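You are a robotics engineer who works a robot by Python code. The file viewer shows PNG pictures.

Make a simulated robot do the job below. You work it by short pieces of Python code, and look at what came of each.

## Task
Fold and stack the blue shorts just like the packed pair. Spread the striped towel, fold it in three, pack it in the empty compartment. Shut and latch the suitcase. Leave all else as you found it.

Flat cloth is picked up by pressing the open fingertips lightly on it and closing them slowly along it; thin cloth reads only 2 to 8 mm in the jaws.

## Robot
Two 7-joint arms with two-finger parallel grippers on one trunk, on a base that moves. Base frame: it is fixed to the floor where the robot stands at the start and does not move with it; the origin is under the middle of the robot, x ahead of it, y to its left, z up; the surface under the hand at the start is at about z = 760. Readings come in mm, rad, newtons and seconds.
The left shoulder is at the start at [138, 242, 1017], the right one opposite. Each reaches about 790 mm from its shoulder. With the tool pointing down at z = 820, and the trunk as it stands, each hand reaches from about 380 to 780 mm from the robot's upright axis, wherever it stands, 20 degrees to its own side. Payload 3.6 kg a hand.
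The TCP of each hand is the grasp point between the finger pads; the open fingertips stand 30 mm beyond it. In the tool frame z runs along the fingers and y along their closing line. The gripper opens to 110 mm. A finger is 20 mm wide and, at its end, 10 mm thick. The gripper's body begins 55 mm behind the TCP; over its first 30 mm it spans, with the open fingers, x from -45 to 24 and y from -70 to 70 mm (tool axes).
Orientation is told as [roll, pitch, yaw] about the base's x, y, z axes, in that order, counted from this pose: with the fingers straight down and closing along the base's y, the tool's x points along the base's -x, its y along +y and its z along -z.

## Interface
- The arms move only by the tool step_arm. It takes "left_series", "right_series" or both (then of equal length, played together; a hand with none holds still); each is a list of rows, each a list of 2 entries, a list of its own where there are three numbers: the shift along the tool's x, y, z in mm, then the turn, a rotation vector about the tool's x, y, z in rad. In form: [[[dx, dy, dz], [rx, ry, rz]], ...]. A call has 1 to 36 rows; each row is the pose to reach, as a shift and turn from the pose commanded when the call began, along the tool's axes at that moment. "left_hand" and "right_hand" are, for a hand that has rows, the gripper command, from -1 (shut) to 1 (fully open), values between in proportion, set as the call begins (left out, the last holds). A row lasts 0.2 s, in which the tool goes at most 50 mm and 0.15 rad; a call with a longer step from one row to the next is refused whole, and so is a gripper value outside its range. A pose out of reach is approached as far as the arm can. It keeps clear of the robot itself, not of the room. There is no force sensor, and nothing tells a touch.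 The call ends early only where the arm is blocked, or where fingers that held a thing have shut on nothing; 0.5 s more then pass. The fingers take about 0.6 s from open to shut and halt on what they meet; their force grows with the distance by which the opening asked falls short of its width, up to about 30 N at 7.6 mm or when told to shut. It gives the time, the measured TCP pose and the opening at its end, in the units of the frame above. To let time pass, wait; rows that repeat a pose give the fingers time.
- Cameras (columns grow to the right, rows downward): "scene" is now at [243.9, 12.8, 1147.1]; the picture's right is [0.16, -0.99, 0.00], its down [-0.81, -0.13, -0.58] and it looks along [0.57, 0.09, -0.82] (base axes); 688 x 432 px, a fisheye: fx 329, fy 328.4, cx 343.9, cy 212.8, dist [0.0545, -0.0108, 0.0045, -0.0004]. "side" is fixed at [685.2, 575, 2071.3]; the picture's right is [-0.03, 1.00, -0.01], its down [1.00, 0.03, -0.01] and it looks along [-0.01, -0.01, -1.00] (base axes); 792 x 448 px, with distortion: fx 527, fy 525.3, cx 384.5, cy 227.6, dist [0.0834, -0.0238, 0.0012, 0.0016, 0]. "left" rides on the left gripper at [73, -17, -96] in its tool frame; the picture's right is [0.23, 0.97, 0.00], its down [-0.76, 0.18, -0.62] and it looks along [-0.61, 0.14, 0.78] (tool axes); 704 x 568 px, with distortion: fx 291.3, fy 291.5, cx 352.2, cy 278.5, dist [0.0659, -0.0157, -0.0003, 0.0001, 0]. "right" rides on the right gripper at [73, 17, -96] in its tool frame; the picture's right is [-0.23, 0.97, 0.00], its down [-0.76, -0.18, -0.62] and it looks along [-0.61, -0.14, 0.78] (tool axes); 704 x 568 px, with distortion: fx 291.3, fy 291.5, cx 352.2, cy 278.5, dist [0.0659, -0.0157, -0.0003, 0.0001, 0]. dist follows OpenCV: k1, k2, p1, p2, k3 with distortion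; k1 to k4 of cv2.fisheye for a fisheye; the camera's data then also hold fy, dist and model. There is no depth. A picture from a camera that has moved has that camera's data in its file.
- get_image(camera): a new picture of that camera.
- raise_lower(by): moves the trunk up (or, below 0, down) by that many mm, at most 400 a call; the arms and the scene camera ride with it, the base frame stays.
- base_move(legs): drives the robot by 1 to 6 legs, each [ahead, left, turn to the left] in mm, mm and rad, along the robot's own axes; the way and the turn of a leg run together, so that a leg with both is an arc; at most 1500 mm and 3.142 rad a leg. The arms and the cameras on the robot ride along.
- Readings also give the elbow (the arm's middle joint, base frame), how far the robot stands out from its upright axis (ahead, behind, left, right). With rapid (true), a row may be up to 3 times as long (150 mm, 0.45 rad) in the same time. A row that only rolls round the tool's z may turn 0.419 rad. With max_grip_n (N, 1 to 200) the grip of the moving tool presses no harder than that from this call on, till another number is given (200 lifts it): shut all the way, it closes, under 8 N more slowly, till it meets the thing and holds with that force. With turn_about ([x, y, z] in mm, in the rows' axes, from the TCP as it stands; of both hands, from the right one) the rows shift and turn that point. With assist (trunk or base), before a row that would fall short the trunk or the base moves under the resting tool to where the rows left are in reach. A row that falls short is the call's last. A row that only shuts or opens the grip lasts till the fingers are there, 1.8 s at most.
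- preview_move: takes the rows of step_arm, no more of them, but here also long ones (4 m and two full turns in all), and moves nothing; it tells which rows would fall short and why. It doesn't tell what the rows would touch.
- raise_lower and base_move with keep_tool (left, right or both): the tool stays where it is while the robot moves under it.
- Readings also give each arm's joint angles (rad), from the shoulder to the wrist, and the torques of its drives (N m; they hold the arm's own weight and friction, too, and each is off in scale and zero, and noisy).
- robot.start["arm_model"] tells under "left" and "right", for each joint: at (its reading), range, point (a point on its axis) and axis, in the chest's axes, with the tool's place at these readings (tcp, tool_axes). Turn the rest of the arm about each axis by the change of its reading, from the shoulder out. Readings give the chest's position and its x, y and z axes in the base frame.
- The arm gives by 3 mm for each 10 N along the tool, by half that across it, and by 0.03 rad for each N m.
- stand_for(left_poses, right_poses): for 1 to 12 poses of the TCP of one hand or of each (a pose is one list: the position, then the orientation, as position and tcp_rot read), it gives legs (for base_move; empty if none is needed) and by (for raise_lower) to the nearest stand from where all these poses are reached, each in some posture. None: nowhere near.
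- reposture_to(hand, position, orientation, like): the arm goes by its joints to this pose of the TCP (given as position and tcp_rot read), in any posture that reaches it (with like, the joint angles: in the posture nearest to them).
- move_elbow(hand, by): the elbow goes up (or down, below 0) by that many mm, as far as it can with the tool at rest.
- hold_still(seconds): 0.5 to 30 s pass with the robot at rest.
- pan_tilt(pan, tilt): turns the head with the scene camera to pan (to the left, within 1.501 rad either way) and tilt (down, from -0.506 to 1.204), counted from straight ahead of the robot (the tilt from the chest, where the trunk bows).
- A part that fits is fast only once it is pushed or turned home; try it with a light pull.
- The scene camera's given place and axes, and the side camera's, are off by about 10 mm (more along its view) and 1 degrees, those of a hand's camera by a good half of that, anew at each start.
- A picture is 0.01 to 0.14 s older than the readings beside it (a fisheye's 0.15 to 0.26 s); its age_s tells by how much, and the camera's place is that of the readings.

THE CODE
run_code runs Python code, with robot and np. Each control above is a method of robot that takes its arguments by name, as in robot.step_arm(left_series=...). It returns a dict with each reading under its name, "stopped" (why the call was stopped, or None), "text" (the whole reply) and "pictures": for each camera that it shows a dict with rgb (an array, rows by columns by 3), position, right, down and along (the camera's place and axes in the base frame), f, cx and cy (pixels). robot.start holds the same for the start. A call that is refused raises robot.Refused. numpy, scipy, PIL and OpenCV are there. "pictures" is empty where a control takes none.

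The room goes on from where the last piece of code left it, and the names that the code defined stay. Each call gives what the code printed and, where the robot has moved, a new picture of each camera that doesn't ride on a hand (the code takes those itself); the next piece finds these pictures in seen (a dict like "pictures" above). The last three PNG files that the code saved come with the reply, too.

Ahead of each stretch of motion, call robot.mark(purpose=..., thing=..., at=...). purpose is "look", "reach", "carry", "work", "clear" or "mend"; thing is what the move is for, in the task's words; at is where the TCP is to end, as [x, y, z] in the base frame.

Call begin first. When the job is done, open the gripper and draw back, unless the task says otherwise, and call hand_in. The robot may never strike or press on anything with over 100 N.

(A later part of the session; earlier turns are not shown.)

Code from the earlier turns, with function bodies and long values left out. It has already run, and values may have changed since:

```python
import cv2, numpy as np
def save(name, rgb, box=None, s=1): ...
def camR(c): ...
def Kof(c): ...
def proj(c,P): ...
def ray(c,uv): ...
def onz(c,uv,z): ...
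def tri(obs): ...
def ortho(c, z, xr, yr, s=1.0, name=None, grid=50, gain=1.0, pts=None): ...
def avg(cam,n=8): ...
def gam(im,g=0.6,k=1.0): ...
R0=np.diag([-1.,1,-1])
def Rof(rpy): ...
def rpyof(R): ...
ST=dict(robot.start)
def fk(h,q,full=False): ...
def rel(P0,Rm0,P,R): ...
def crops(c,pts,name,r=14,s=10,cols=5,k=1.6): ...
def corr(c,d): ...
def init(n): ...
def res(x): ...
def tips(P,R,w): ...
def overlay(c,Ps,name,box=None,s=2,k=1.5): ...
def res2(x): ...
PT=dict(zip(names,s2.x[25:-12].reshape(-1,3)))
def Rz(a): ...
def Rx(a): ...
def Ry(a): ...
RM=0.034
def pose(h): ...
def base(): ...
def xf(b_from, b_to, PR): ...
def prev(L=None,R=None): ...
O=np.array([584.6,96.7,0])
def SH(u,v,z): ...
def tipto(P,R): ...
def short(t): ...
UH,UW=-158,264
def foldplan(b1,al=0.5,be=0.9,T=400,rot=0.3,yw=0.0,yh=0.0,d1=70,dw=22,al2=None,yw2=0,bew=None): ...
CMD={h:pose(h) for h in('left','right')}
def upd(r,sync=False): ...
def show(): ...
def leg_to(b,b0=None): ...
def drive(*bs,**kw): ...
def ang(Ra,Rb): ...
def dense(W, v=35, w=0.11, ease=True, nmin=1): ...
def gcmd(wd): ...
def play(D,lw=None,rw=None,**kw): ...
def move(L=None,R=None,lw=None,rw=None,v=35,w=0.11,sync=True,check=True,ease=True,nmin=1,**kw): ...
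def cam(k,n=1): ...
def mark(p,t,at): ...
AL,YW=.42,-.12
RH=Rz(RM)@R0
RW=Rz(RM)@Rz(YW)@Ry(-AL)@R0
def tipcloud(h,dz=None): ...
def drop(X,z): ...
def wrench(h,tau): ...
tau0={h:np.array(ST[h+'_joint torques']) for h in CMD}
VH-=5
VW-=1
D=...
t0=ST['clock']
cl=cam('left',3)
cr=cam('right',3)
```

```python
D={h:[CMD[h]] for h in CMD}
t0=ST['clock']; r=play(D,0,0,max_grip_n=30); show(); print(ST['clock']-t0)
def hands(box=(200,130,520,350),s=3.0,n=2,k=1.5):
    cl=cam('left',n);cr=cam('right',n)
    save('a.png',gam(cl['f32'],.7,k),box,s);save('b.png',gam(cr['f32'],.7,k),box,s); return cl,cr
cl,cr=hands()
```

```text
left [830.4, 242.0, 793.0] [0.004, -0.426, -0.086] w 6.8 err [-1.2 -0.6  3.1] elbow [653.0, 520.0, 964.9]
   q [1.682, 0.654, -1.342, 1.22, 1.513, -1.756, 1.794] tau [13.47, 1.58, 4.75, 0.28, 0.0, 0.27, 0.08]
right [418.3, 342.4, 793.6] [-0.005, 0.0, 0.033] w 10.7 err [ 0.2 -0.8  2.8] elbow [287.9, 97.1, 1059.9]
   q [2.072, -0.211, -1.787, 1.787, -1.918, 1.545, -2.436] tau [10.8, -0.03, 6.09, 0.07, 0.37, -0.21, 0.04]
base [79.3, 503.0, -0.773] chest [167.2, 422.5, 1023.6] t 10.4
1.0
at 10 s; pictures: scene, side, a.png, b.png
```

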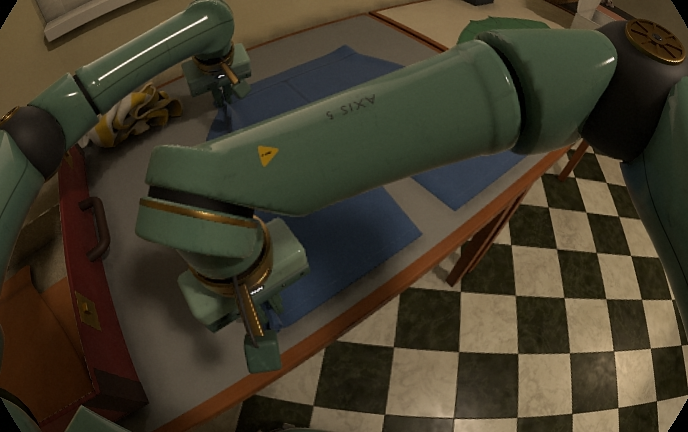

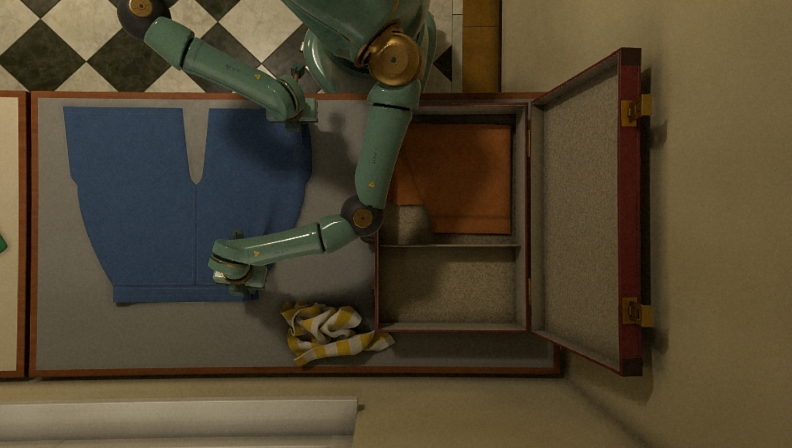

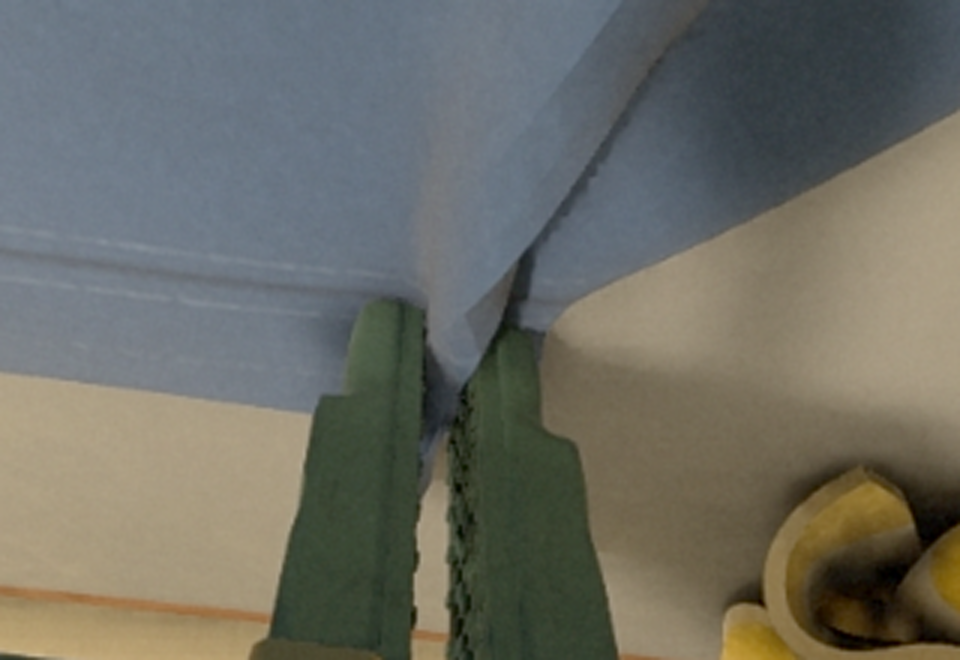

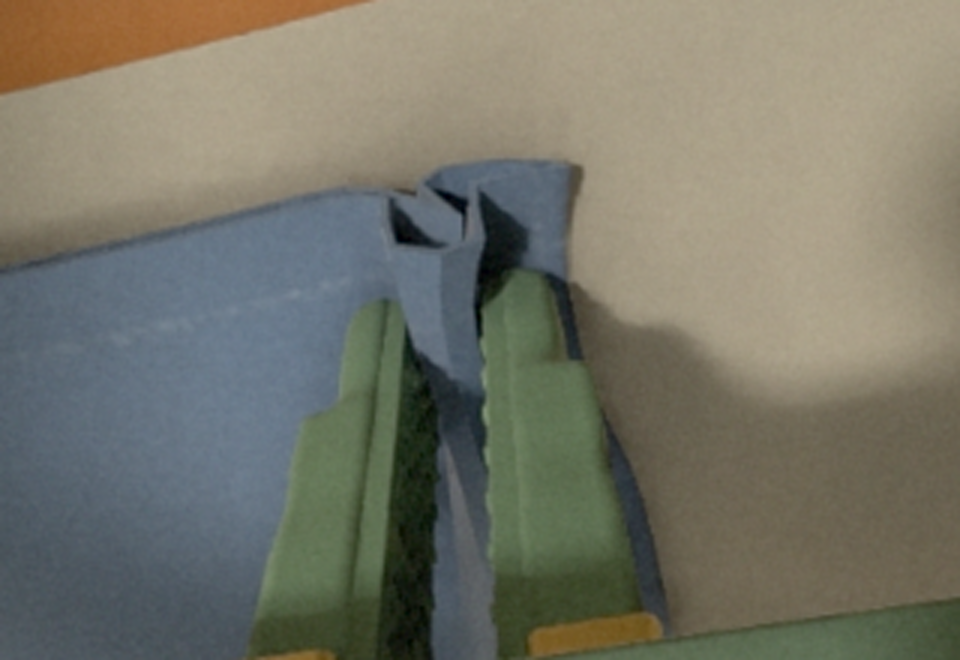

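```python
rot=0.355
H1=tipto(SH(UH,178,885),Rz(RM-rot/2)@Rx(.3)@R0); W1=tipto(SH(UW,105,830),Rz(RM-rot/2)@Rx(.25)@Rz(YW)@Ry(-AL)@R0)
H05=tipto(SH(UH,232,815),Rz(RM-rot/5)@Rx(.1)@R0); W05=tipto(SH(UW,128,792),Rz(RM-rot/5)@Rx(.08)@Rz(YW)@Ry(-AL)@R0)
def tipof(p): return p[0]+p[1]@np.array([0,0,30.])
def unSH(P): return Rz(-RM)@(np.array(P)-O)
def stand_from(h1,h2,rot):
    b=base(); p=Rz(rot)@(np.array([b[0],b[1],0])-h1)+h2; return np.array([p[0],p[1],b[2]+rot])
b2=stand_from(tipof(H1),SH(UH+2,-165,885),rot); print(b2,unSH(tipof(xf(base(),b2,W1))))
H3=tipto(SH(UH,-238,785),Rz(RM)@Rx(.9)@R0); W3=tipto(SH(UW,-120,785),Rz(RM)@Rx(.8)@Ry(-.5)@R0)
H4=tipto(SH(UH,-290,835),H3[1]); W4=tipto(SH(UW-15,-165,835),W3[1])
t=prev([W05,W1,xf(b2,base(),W3),xf(b2,base(),W4)],[H05,H1,xf(b2,base(),H3),xf(b2,base(),H4)]); print(t)
mark('work','blue shorts',W1[0])
r=move(L=[W05,W1],R=[H05,H1],sync=False,v=25); show()
cl,cr=hands(None,1.3)
```

```text
[32.98484074 27.04293959 -0.418     ] [265.06091494 -86.76505955 830.        ]
left hand would fall short: row 3, 4 (row 3: the arm is stretched; short by 12.0 mm and 0.087 rad; the last pose is in reach with the trunk moved by -50.0 mm; with assist the robot looks for a place from which the rows are in reach)
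left [831.6, 207.6, 856.7] [0.273, -0.38, -0.368] w 6.0 err [-0.5  0.6 -0.2] elbow [633.2, 449.0, 1002.1]
   q [1.836, 0.426, -1.363, 0.922, 1.616, -2.018, 1.571] tau [19.16, 1.14, 5.03, 1.07, -0.52, -0.41, 0.04]
right [419.3, 260.3, 914.7] [0.295, 0.0, -0.145] w 9.9 err [-0.1 -0.2  1. ] elbow [206.1, 1.3, 1084.9]
   q [2.122, 0.195, -1.531, 1.85, -1.665, 1.595, -2.602] tau [15.12, 0.96, 7.69, -2.21, 0.32, -0.01, 0.05]
base [79.3, 503.0, -0.773] chest [168.0, 422.5, 1023.2] t 12.6
at 13 s; pictures: scene, side, a.png, b.png
```

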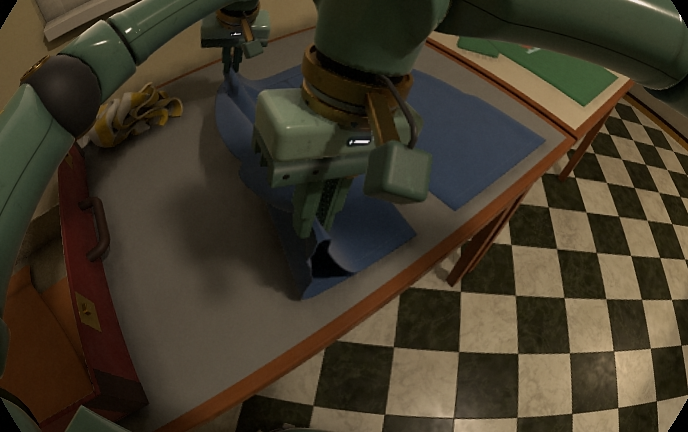

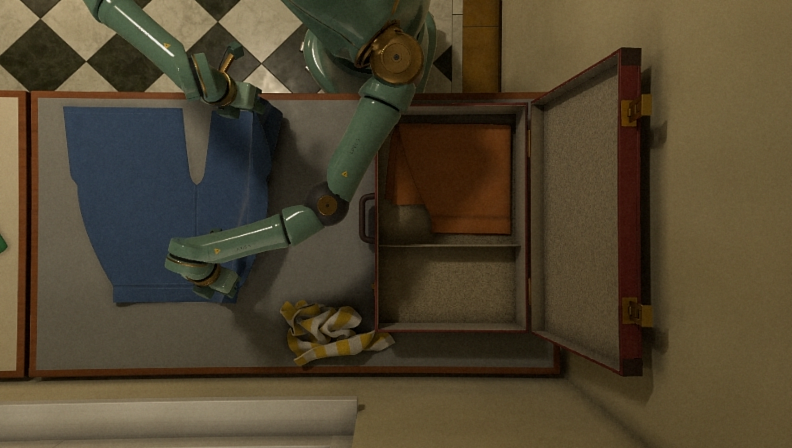

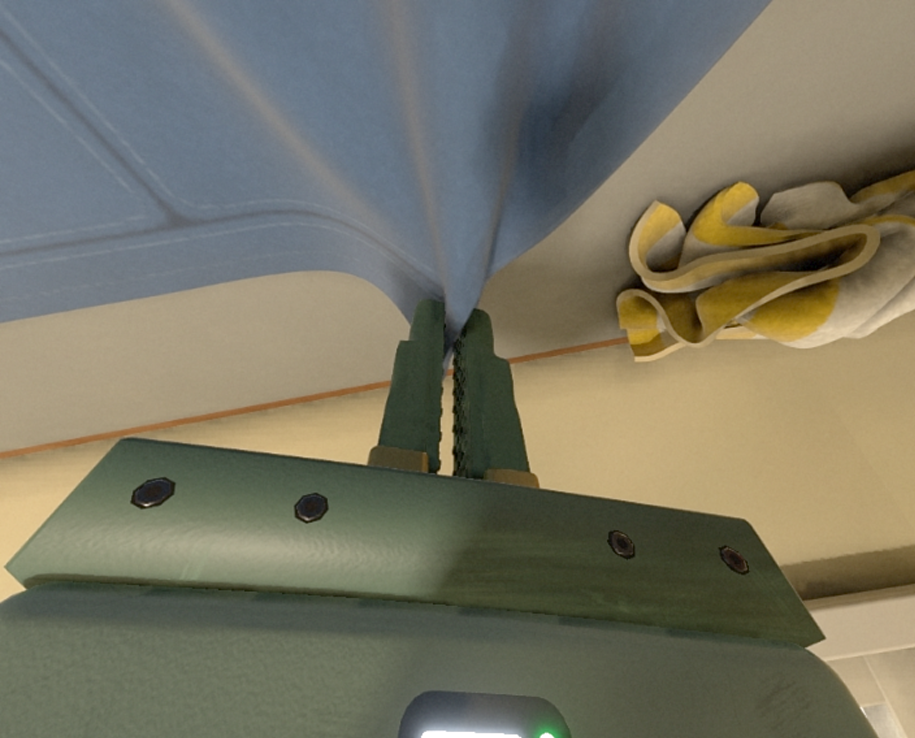

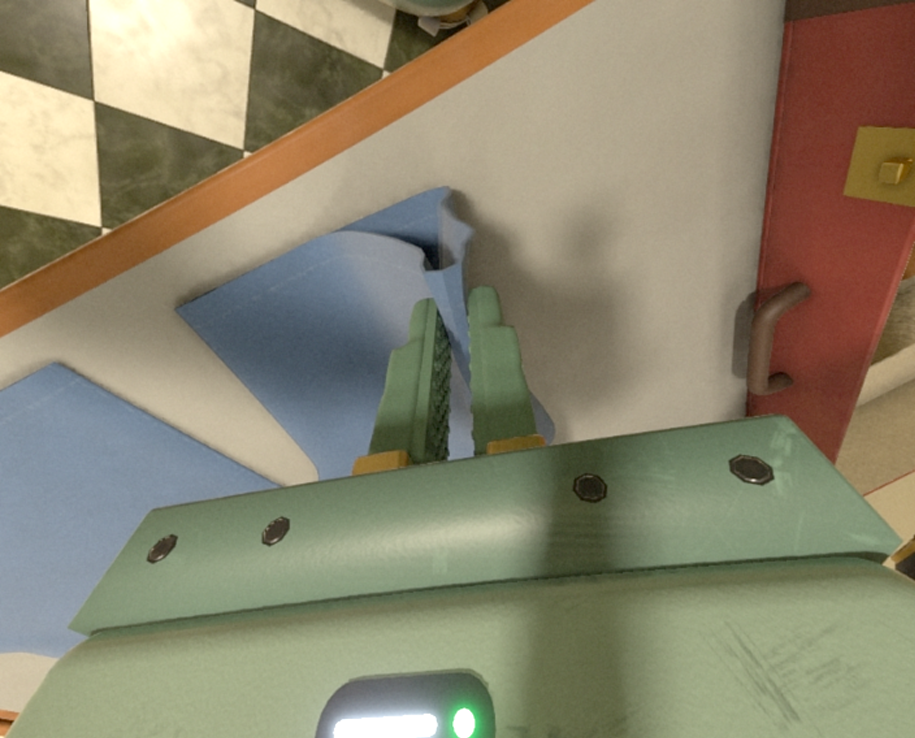

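```python
cs=cam('scene',6); sd=cam('side',6); cr=cam('right',4); cl=cam('left',4)
save('a.png',gam(cs['f32'],.6,1.8),(190,40,430,320),4.5)
save('b.png',gam(cr['f32'],.7,1.6),(230,120,450,360),5)
save('c.png',gam(sd['f32'],.6,1.8),(150,80,310,320),5)
print(tri([(cs,(303,299)),(cr,(342.3,144.6))]))
```

```text
(array([412.36674534, 303.59753596, 754.61296941]), [1.2, 1.2])
at 13 s; pictures: a.png, b.png, c.png
```

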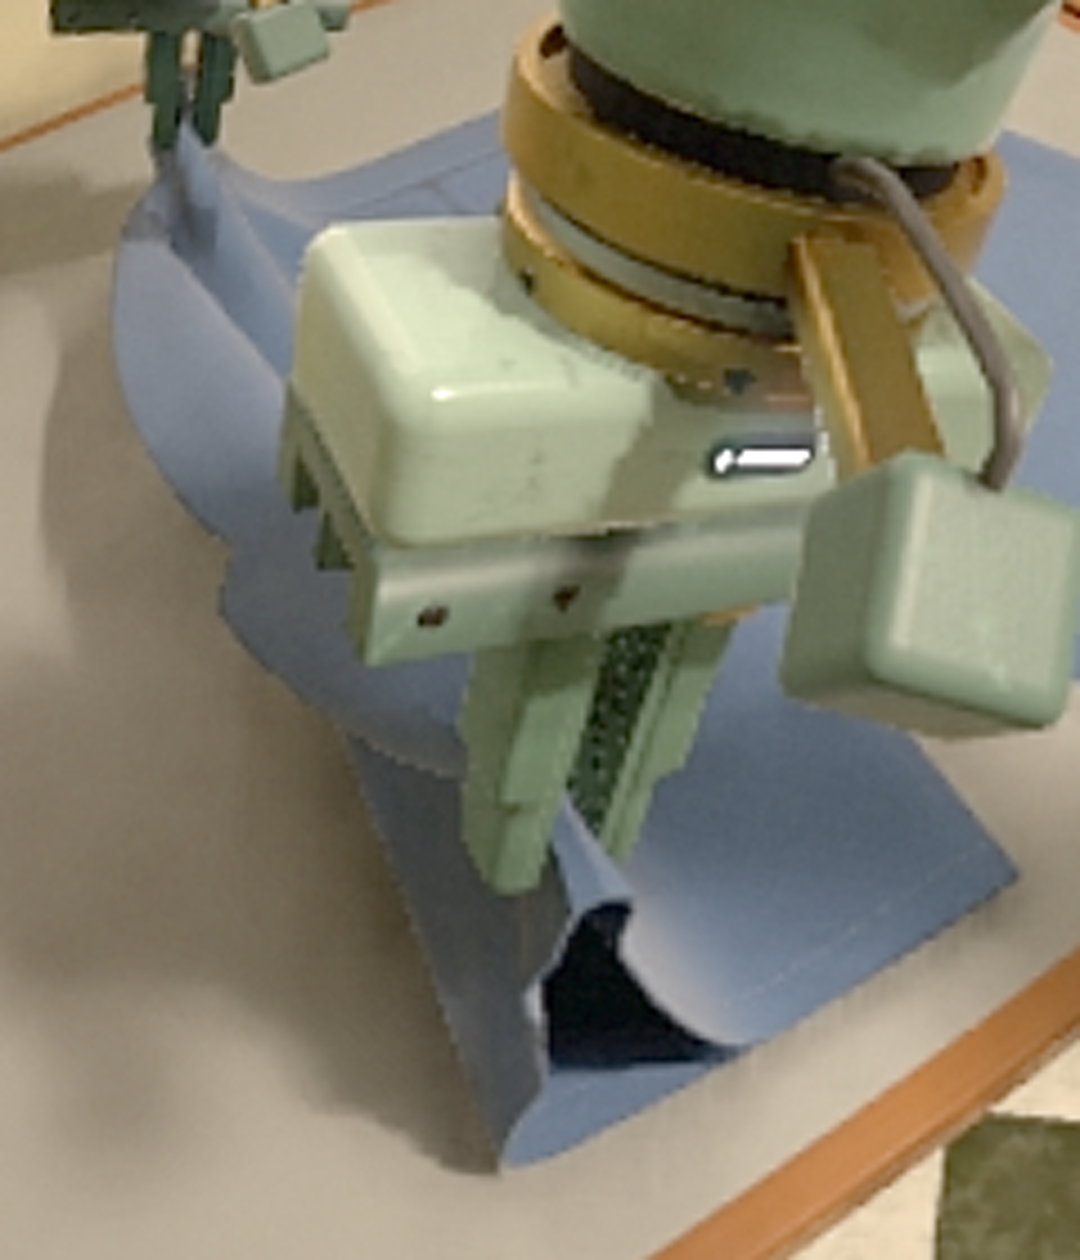

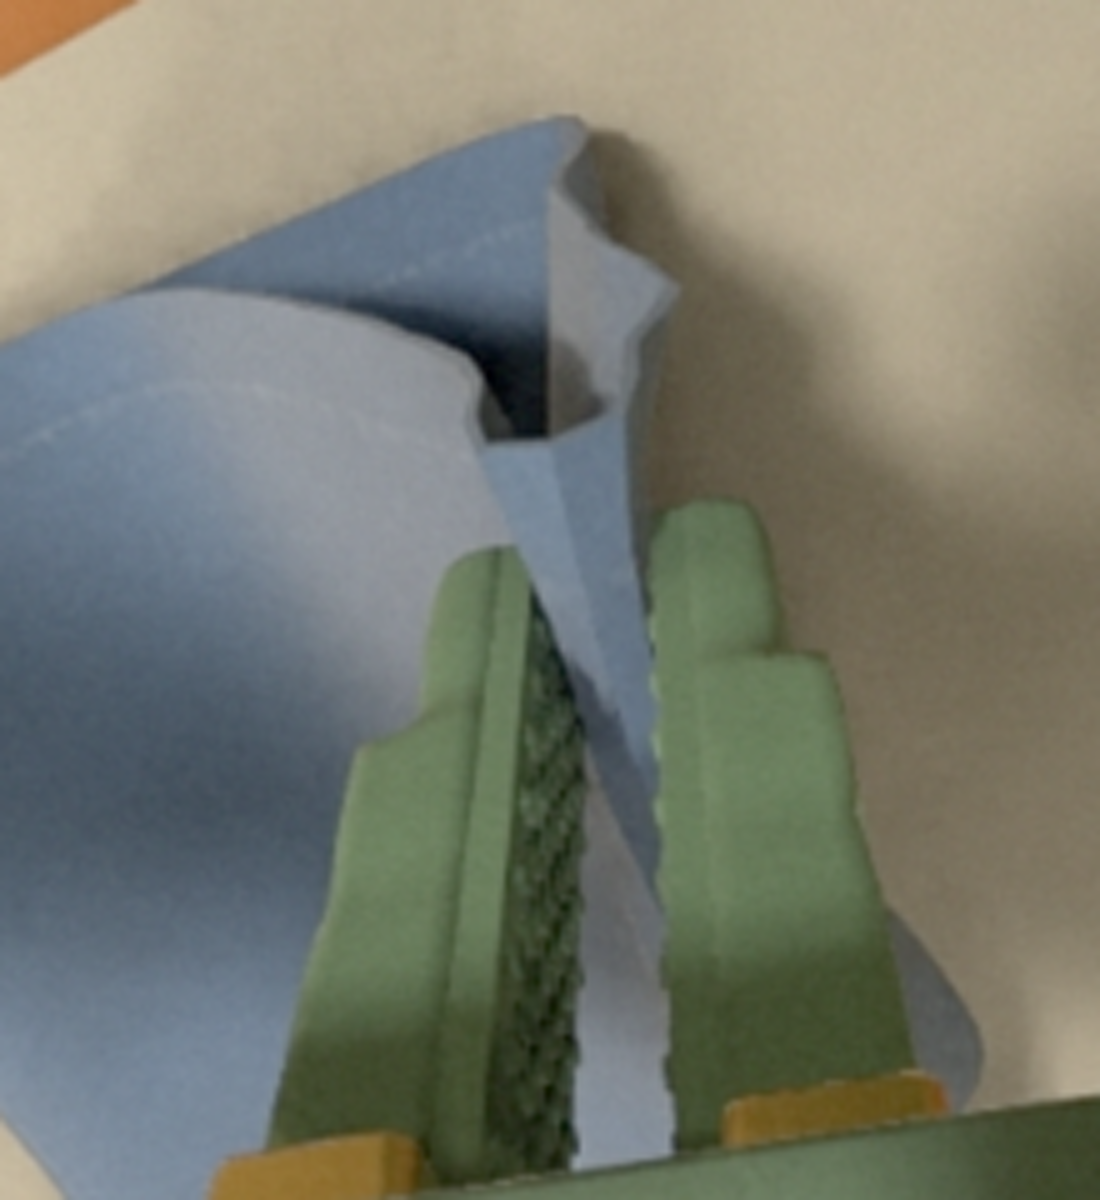

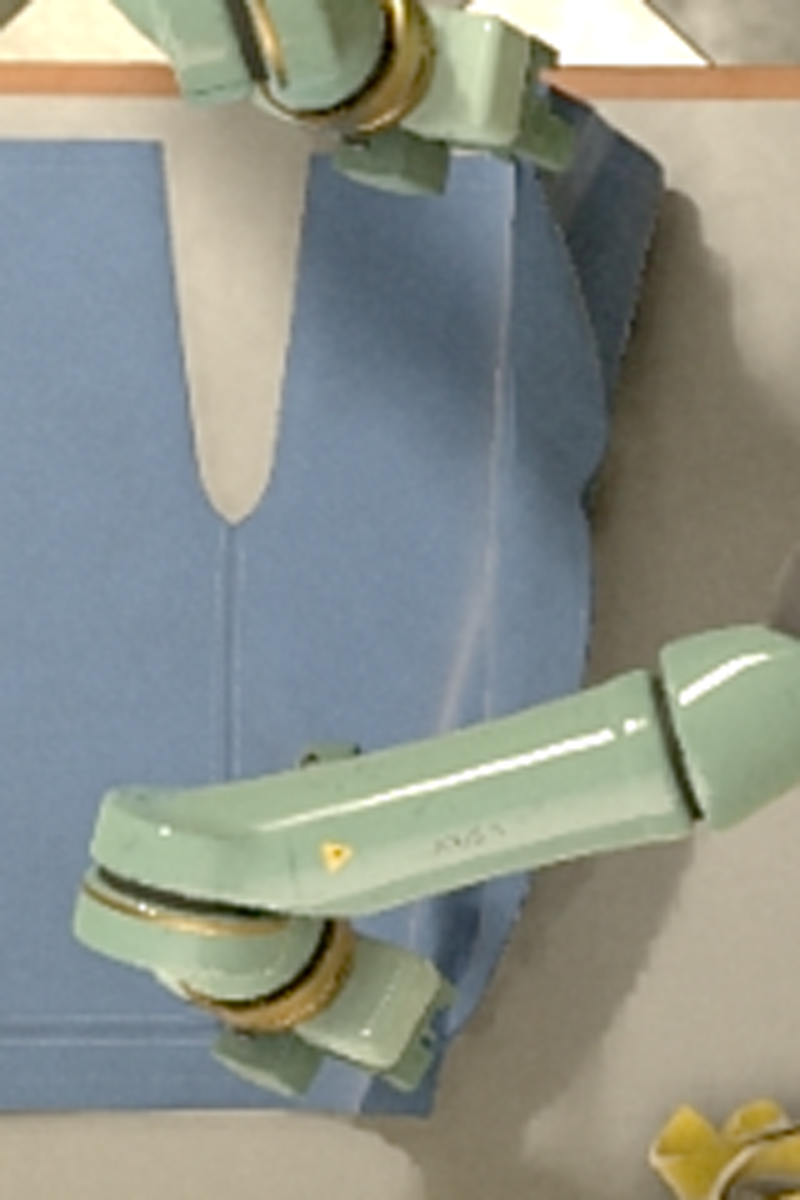

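```python
H3=tipto(SH(UH,-245,785),Rz(RM)@Rx(1.0)@R0); W3=tipto(SH(UW,-127,785),Rz(RM)@Rx(.8)@Ry(-.55)@R0)
H4=tipto(SH(UH,-300,835),H3[1]); W4=tipto(SH(UW-20,-165,835),W3[1])
for rt,vv in[(.355,-165),(.34,-172),(.33,-175),(.34,-180),(.32,-175)]:
    b2=stand_from(tipof(pose('right')),SH(UH+3,vv,885),rt)
    print(rt,vv,b2.round(2),unSH(tipof(xf(base(),b2,pose('left')))).round(0),short(prev([xf(b2,base(),W3),xf(b2,base(),W4)],[xf(b2,base(),H3),xf(b2,base(),H4)])))
```

```text
0.355 -165 [33.96 27.38 -0.42] [265. -86. 830.] left hand would fall short: row 1, 2 (row 1: the arm is stretched; short by 5.0 mm and 0.035 rad; the last pos | right hand would fall short: row 2 (row 2: joint 7 at its end (1 is at the shoulder); short by 60.0 mm and 0.0
0.34 -172 [35.75 26.39 -0.43] [267. -99. 830.] right hand would fall short: row 2 (row 2: joint 7 at its end (1 is at the shoulder); short by 75.0 mm and 0.0
0.33 -175 [36.94 27.39 -0.44] [ 267. -106.  830.] right hand would fall short: row 1, 2 (row 1: joint 7 at its end (1 is at the shoulder); short by 5.0 mm and 0
0.34 -180 [36.02 18.4  -0.43] [ 267. -107.  830.] right hand would fall short: row 2 (row 2: joint 7 at its end (1 is at the shoulder); short by 69.0 mm and 0.0
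0.32 -175 [38.07 31.37 -0.45] [ 268. -111.  830.] right hand would fall short: row 1, 2 (row 1: joint 7 at its end (1 is at the shoulder); short by 7.0 mm and 0
at 13 s; pictures: scene, side
```

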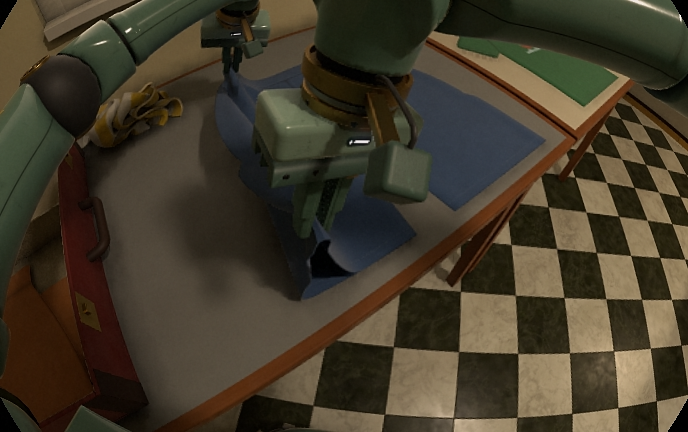

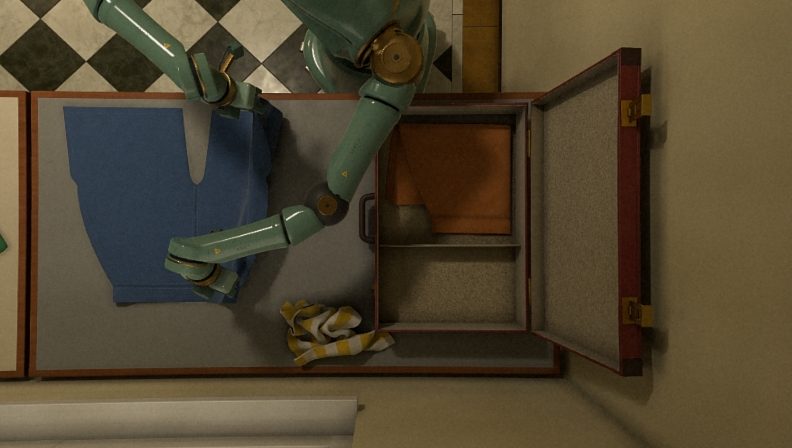

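```python
b2=stand_from(tipof(pose('right')),SH(UH+3,-172,885),.345)
for yy in(-.15,.15):
    H3=tipto(SH(UH,-245,785),Rz(RM)@Rx(1.0)@Rz(yy)@R0); H4=tipto(SH(UH,-300,835),H3[1])
    print(yy,short(prev([xf(b2,base(),W3),xf(b2,base(),W4)],[xf(b2,base(),H3),xf(b2,base(),H4)])))
mark('work','blue shorts',xf(base(),b2,pose('left'))[0])
r=drive(b2); show()
for h in CMD: print(unSH(tipof(pose(h))).round(0))
cl,cr=hands(None,1.3)
```

```text
-0.15 every row is in reach
0.15 right hand would fall short: row 1, 2 (row 1: joint 7 at its end (1 is at the shoulder); short by 24.0 mm and 
legs [[235.24, -421.87, 0.34]] took 5.8
left [843.5, 0.9, 856.7] [0.272, -0.38, -0.026] w 6.2 err [0. 0. 0.] elbow [576.0, 162.0, 1001.8]
   q [1.836, 0.424, -1.363, 0.922, 1.616, -2.018, 1.571] tau [19.02, 1.04, 5.14, 0.79, -0.53, -0.2, 0.0]
right [437.6, -87.2, 914.4] [0.295, 0.0, 0.197] w 9.9 err [0. 0. 0.] elbow [324.1, -403.0, 1084.8]
   q [2.122, 0.194, -1.532, 1.85, -1.665, 1.595, -2.601] tau [14.74, 1.13, 7.93, -2.03, 0.38, -0.03, 0.04]
base [35.3, 33.5, -0.43] chest [146.4, -18.9, 1023.4] t 18.4
[267. -97. 830.]
[-155. -170.  886.]
at 18 s; pictures: scene, side, a.png, b.png
```

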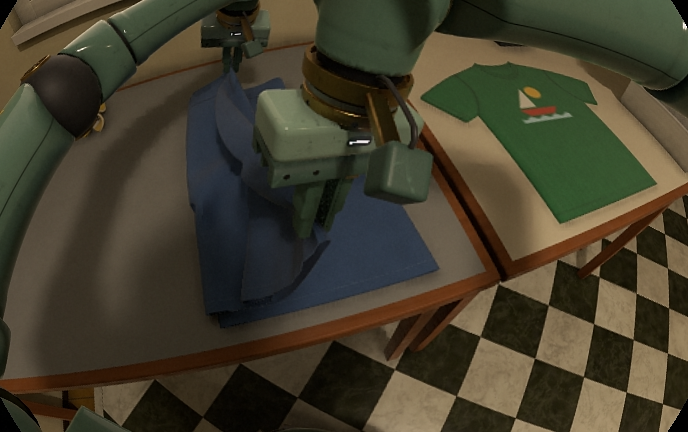

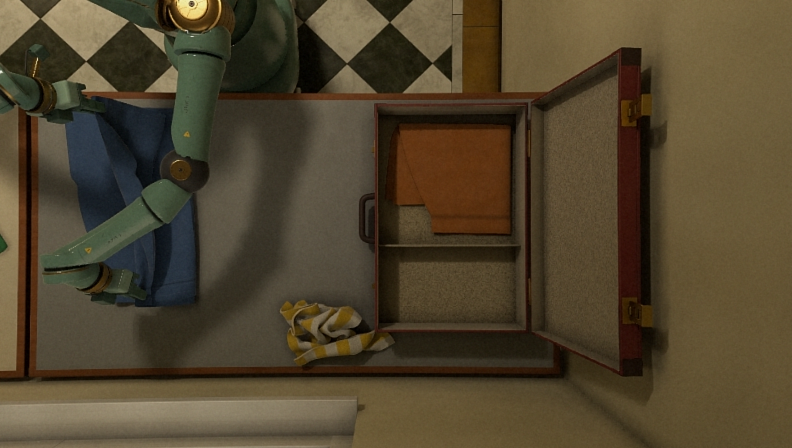

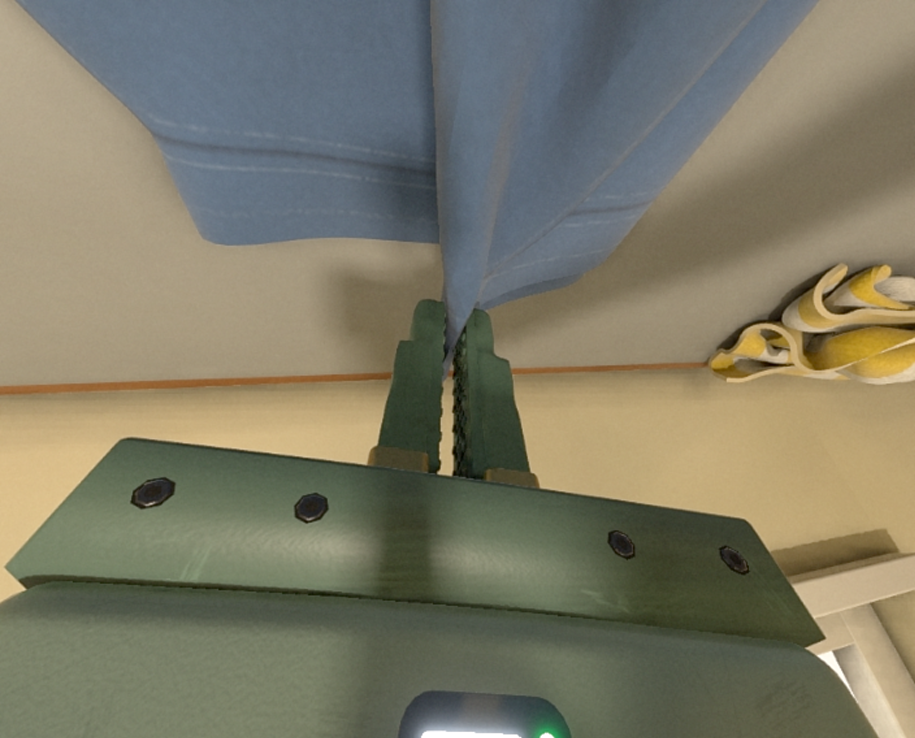

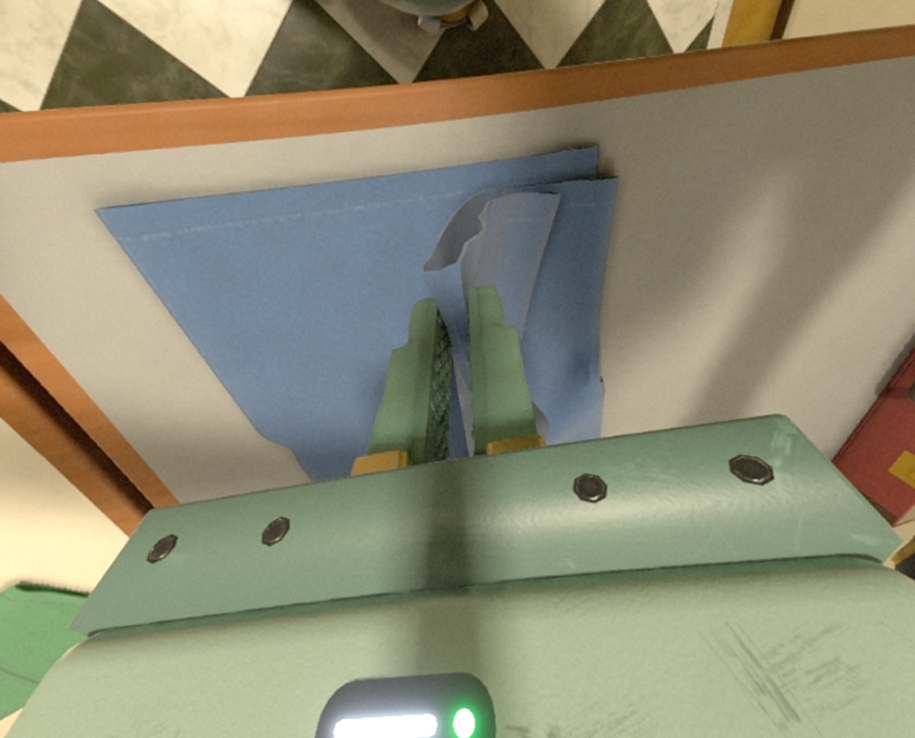

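```python
H3=tipto(SH(UH-10,-248,790),Rz(RM)@Rx(1.0)@Rz(-.17)@R0); W3=tipto(SH(UW-6,-130,788),Rz(RM)@Rx(.85)@Ry(-.55)@R0)
H25=tipto(SH(UH-5,-220,838),Rz(RM+.05)@Rx(.7)@Rz(-.08)@R0); W25=tipto(SH(UW-2,-118,810),Rz(RM)@Rx(.6)@Ry(-.5)@R0)
mark('work','blue shorts',W3[0])
r=move(L=[W25,W3],R=[H25,H3],v=20,w=.09); show()
cl,cr=hands(None,1.3)
sd=cam('side',3); ortho(sd,765,(330,950),(-330,200),1.7,'c.png',gain=1.8)
```

```text
left [831.5, -44.5, 805.3] [0.932, -0.353, -0.399] w 6.2 err [-0.4 -0.3  0.4] elbow [505.0, -1.1, 962.1]
   q [1.733, -0.148, -1.625, 0.147, 1.196, -1.868, 1.215] tau [19.77, -0.17, 0.35, -0.87, -1.0, -0.58, -0.02]
right [426.0, -181.8, 806.2] [0.99, 0.14, -0.063] w 8.3 err [ 0.   0.3 -0. ] elbow [195.0, -510.0, 914.1]
   q [1.468, 0.717, -1.367, 1.909, -1.379, 1.197, -2.861] tau [14.18, 2.09, 7.68, 4.0, 1.01, 0.19, 0.08]
base [35.2, 33.6, -0.43] chest [147.2, -19.6, 1022.6] t 21.5
at 22 s; pictures: scene, side, a.png, b.png, c.png
```

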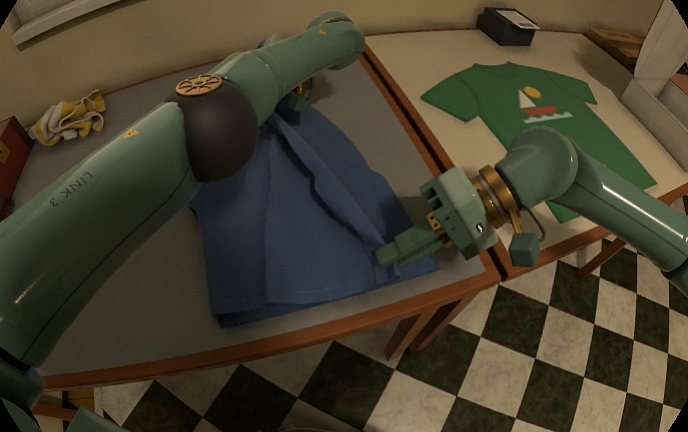

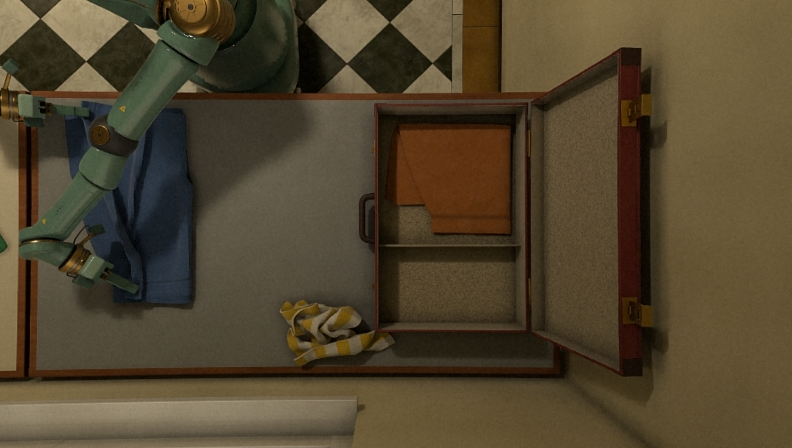

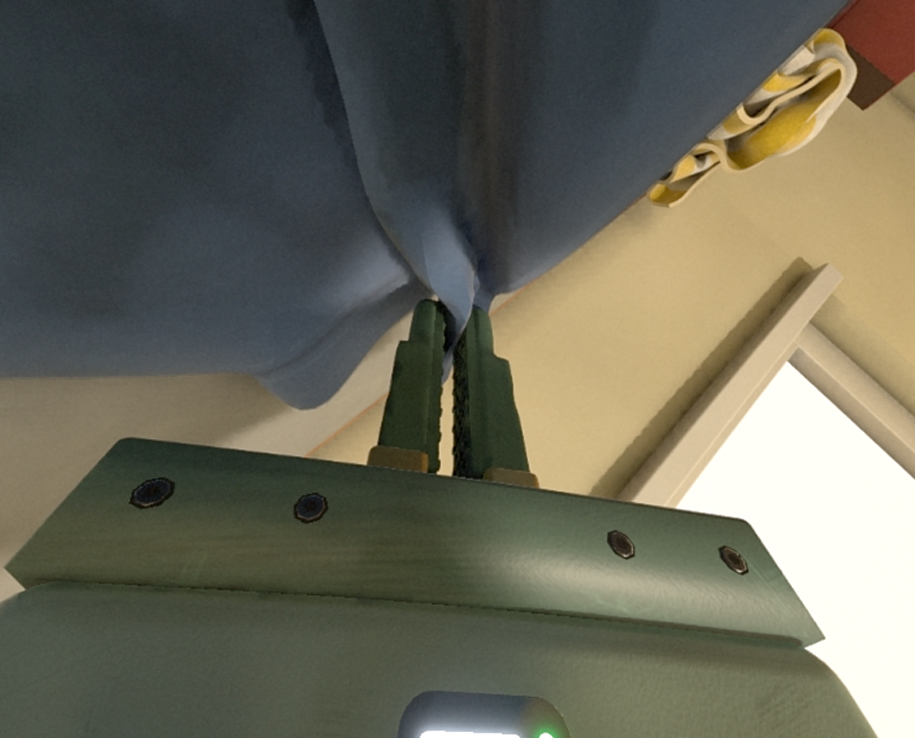

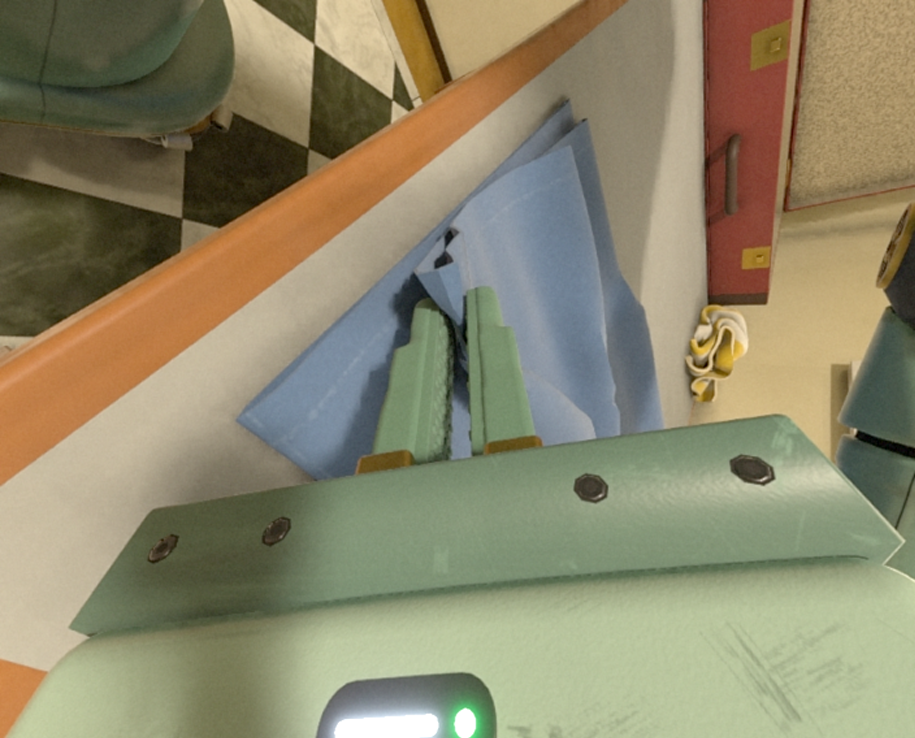

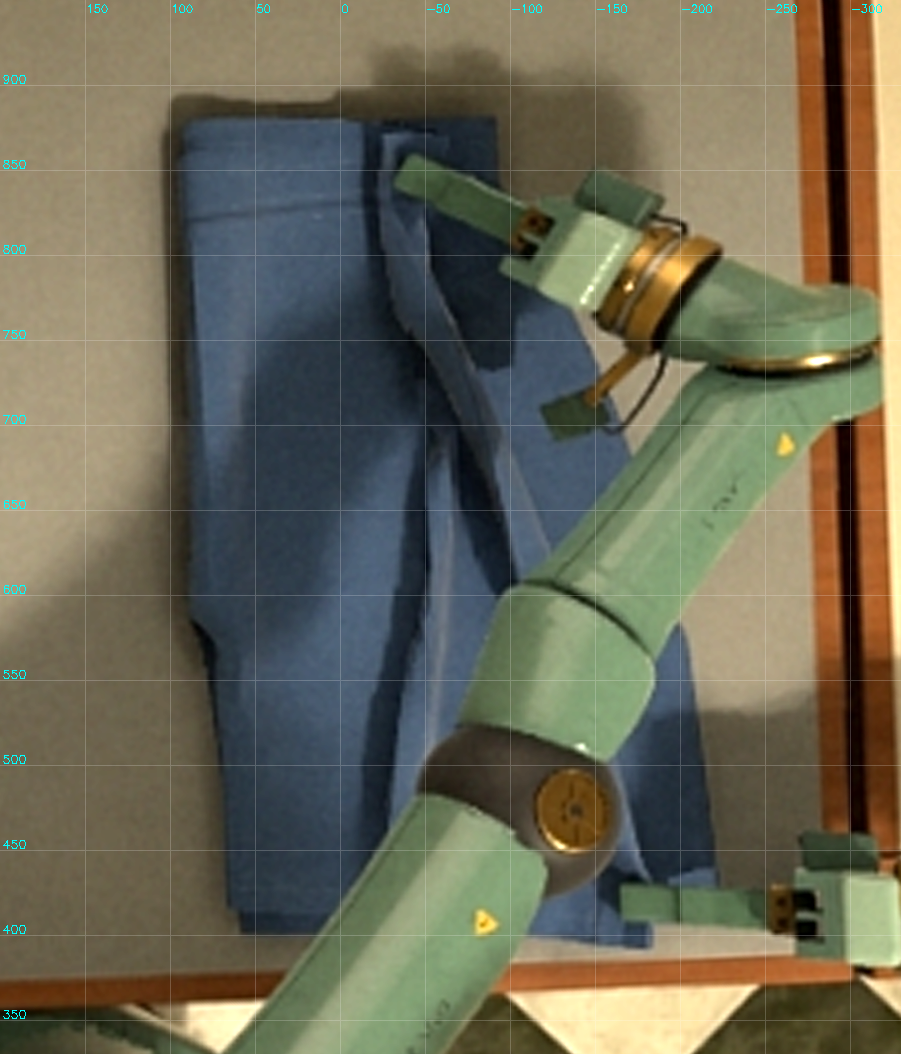

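```python
mark('clear','blue shorts',SH(UW-110,-130,900))
Hr=tipto(SH(UH-10,-256,796),H3[1]); Wr=tipto(SH(UW-7,-137,793),W3[1])
r=play({'left':[Wr,Wr],'right':[Hr,Hr]},32,32,max_grip_n=200)
H4=tipto(SH(UH-10,-305,815),H3[1]); W4=tipto(SH(UW-30,-170,815),W3[1])
H5=tipto(SH(UH,-340,880),Rz(RM-.2)@Rx(.45)@R0); W5=tipto(SH(UW-45,-165,875),Rz(RM-.3)@Rx(.25)@Ry(-.5)@R0)
r=move(L=[W4,W5],R=[H4,H5],v=30); show()
cl,cr=hands(None,1.3)
sd=cam('side',3); ortho(sd,765,(330,950),(-330,200),1.7,'c.png',gain=1.8)
```

```text
NOT RUN: left hand would fall short: row 2 (row 2: the arm is stretched; short by 26.0 mm and 0.0 rad; another posture of the arm reaches the last pose; with assist the robot looks for a place from which the rows are in reach)
left [831.6, -44.4, 806.3] [0.932, -0.354, -0.401] w 32.2 err [0. 0. 0.] elbow [505.9, 0.1, 963.0]
   q [1.735, -0.143, -1.627, 0.157, 1.197, -1.873, 1.22] tau [19.2, 0.13, 0.55, 0.02, -0.75, -0.48, -0.03]
right [425.9, -190.6, 812.4] [0.991, 0.149, -0.063] w 32.5 err [0. 0. 0.] elbow [191.9, -513.1, 918.0]
   q [1.477, 0.733, -1.356, 1.902, -1.36, 1.227, -2.882] tau [14.14, 0.84, 7.71, 2.83, 0.9, -0.05, 0.03]
base [35.2, 33.6, -0.43] chest [146.7, -19.3, 1022.8] t 22.4
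at 23 s; pictures: scene, side, a.png, b.png, c.png
```

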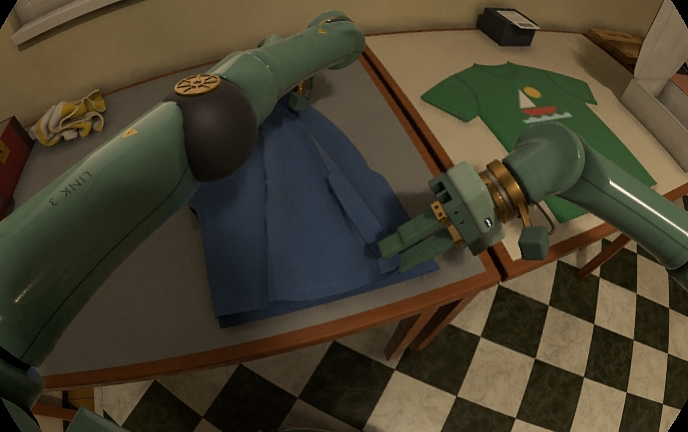

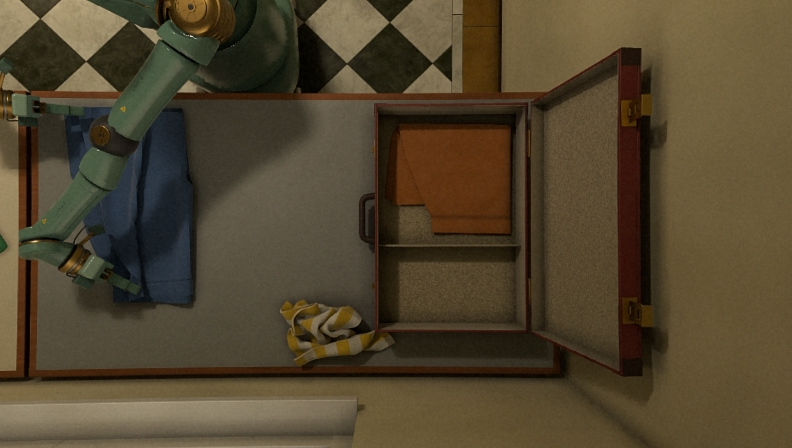

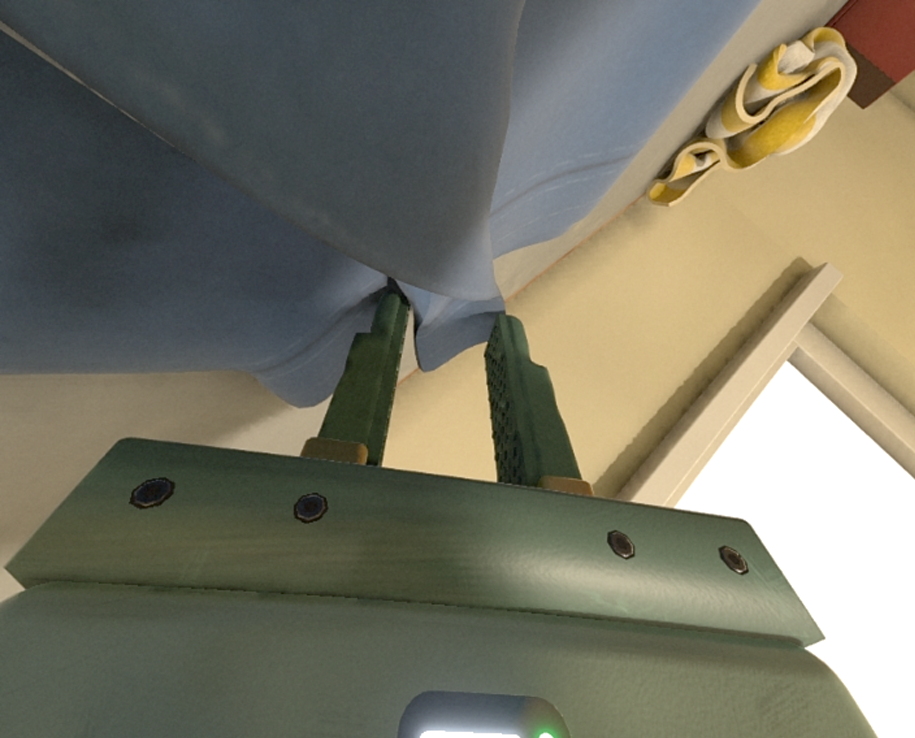

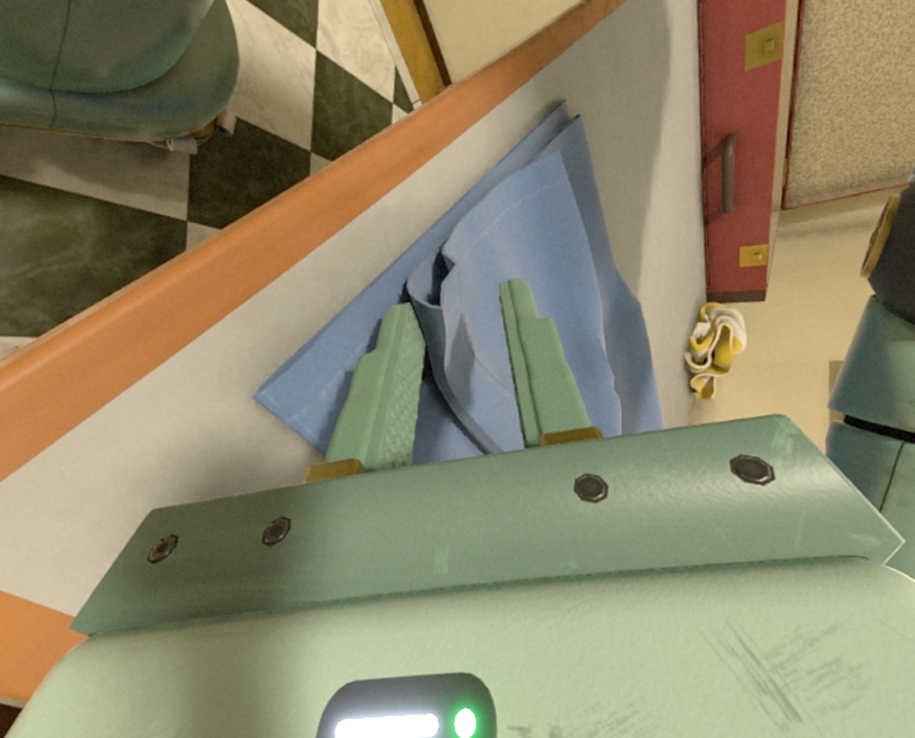

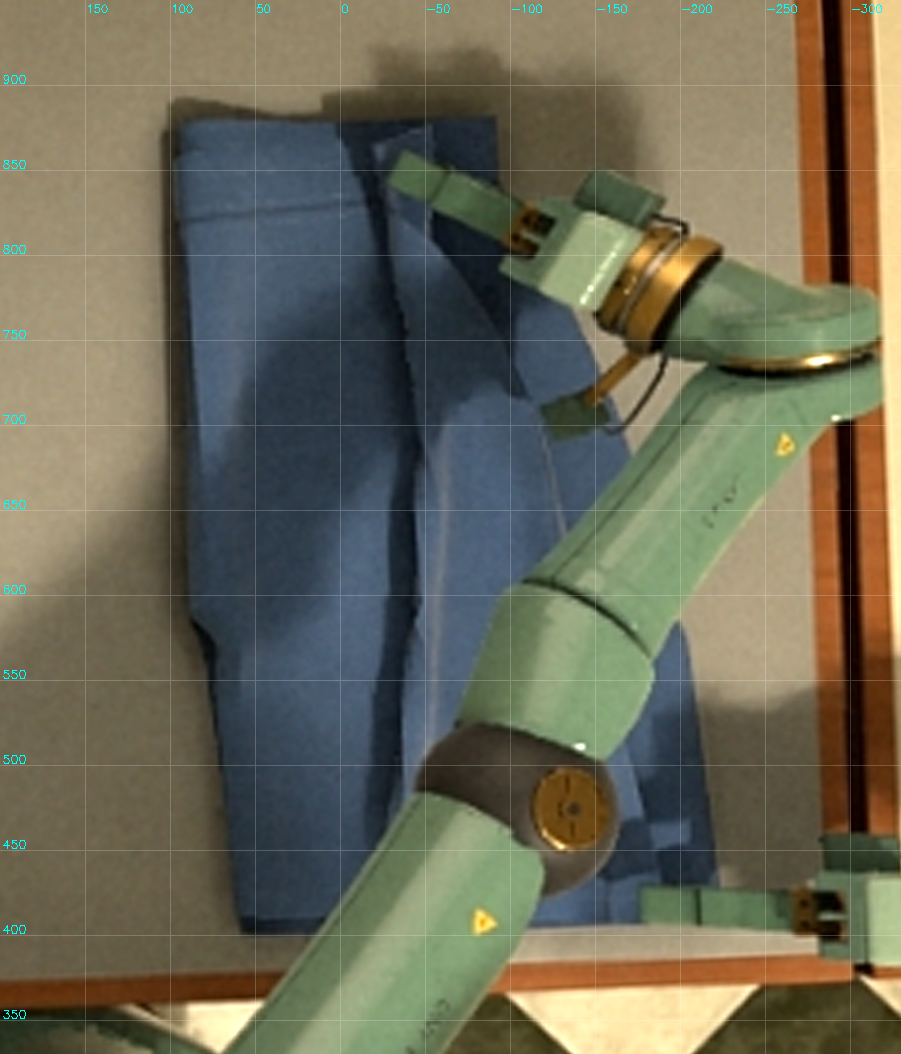

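```python
cs=cam('scene',6); cr=cam('right',4); cl=cam('left',4)
save('a.png',gam(cs['f32'],.6,2.0),(180,80,460,340),4.5)
save('b.png',gam(cr['f32'],.7,1.5),(250,90,480,360),4.5)
save('c.png',gam(cl['f32'],.6,2.0),(200,130,460,350),4.5)
```

```text
at 23 s; pictures: a.png, b.png, c.png
```

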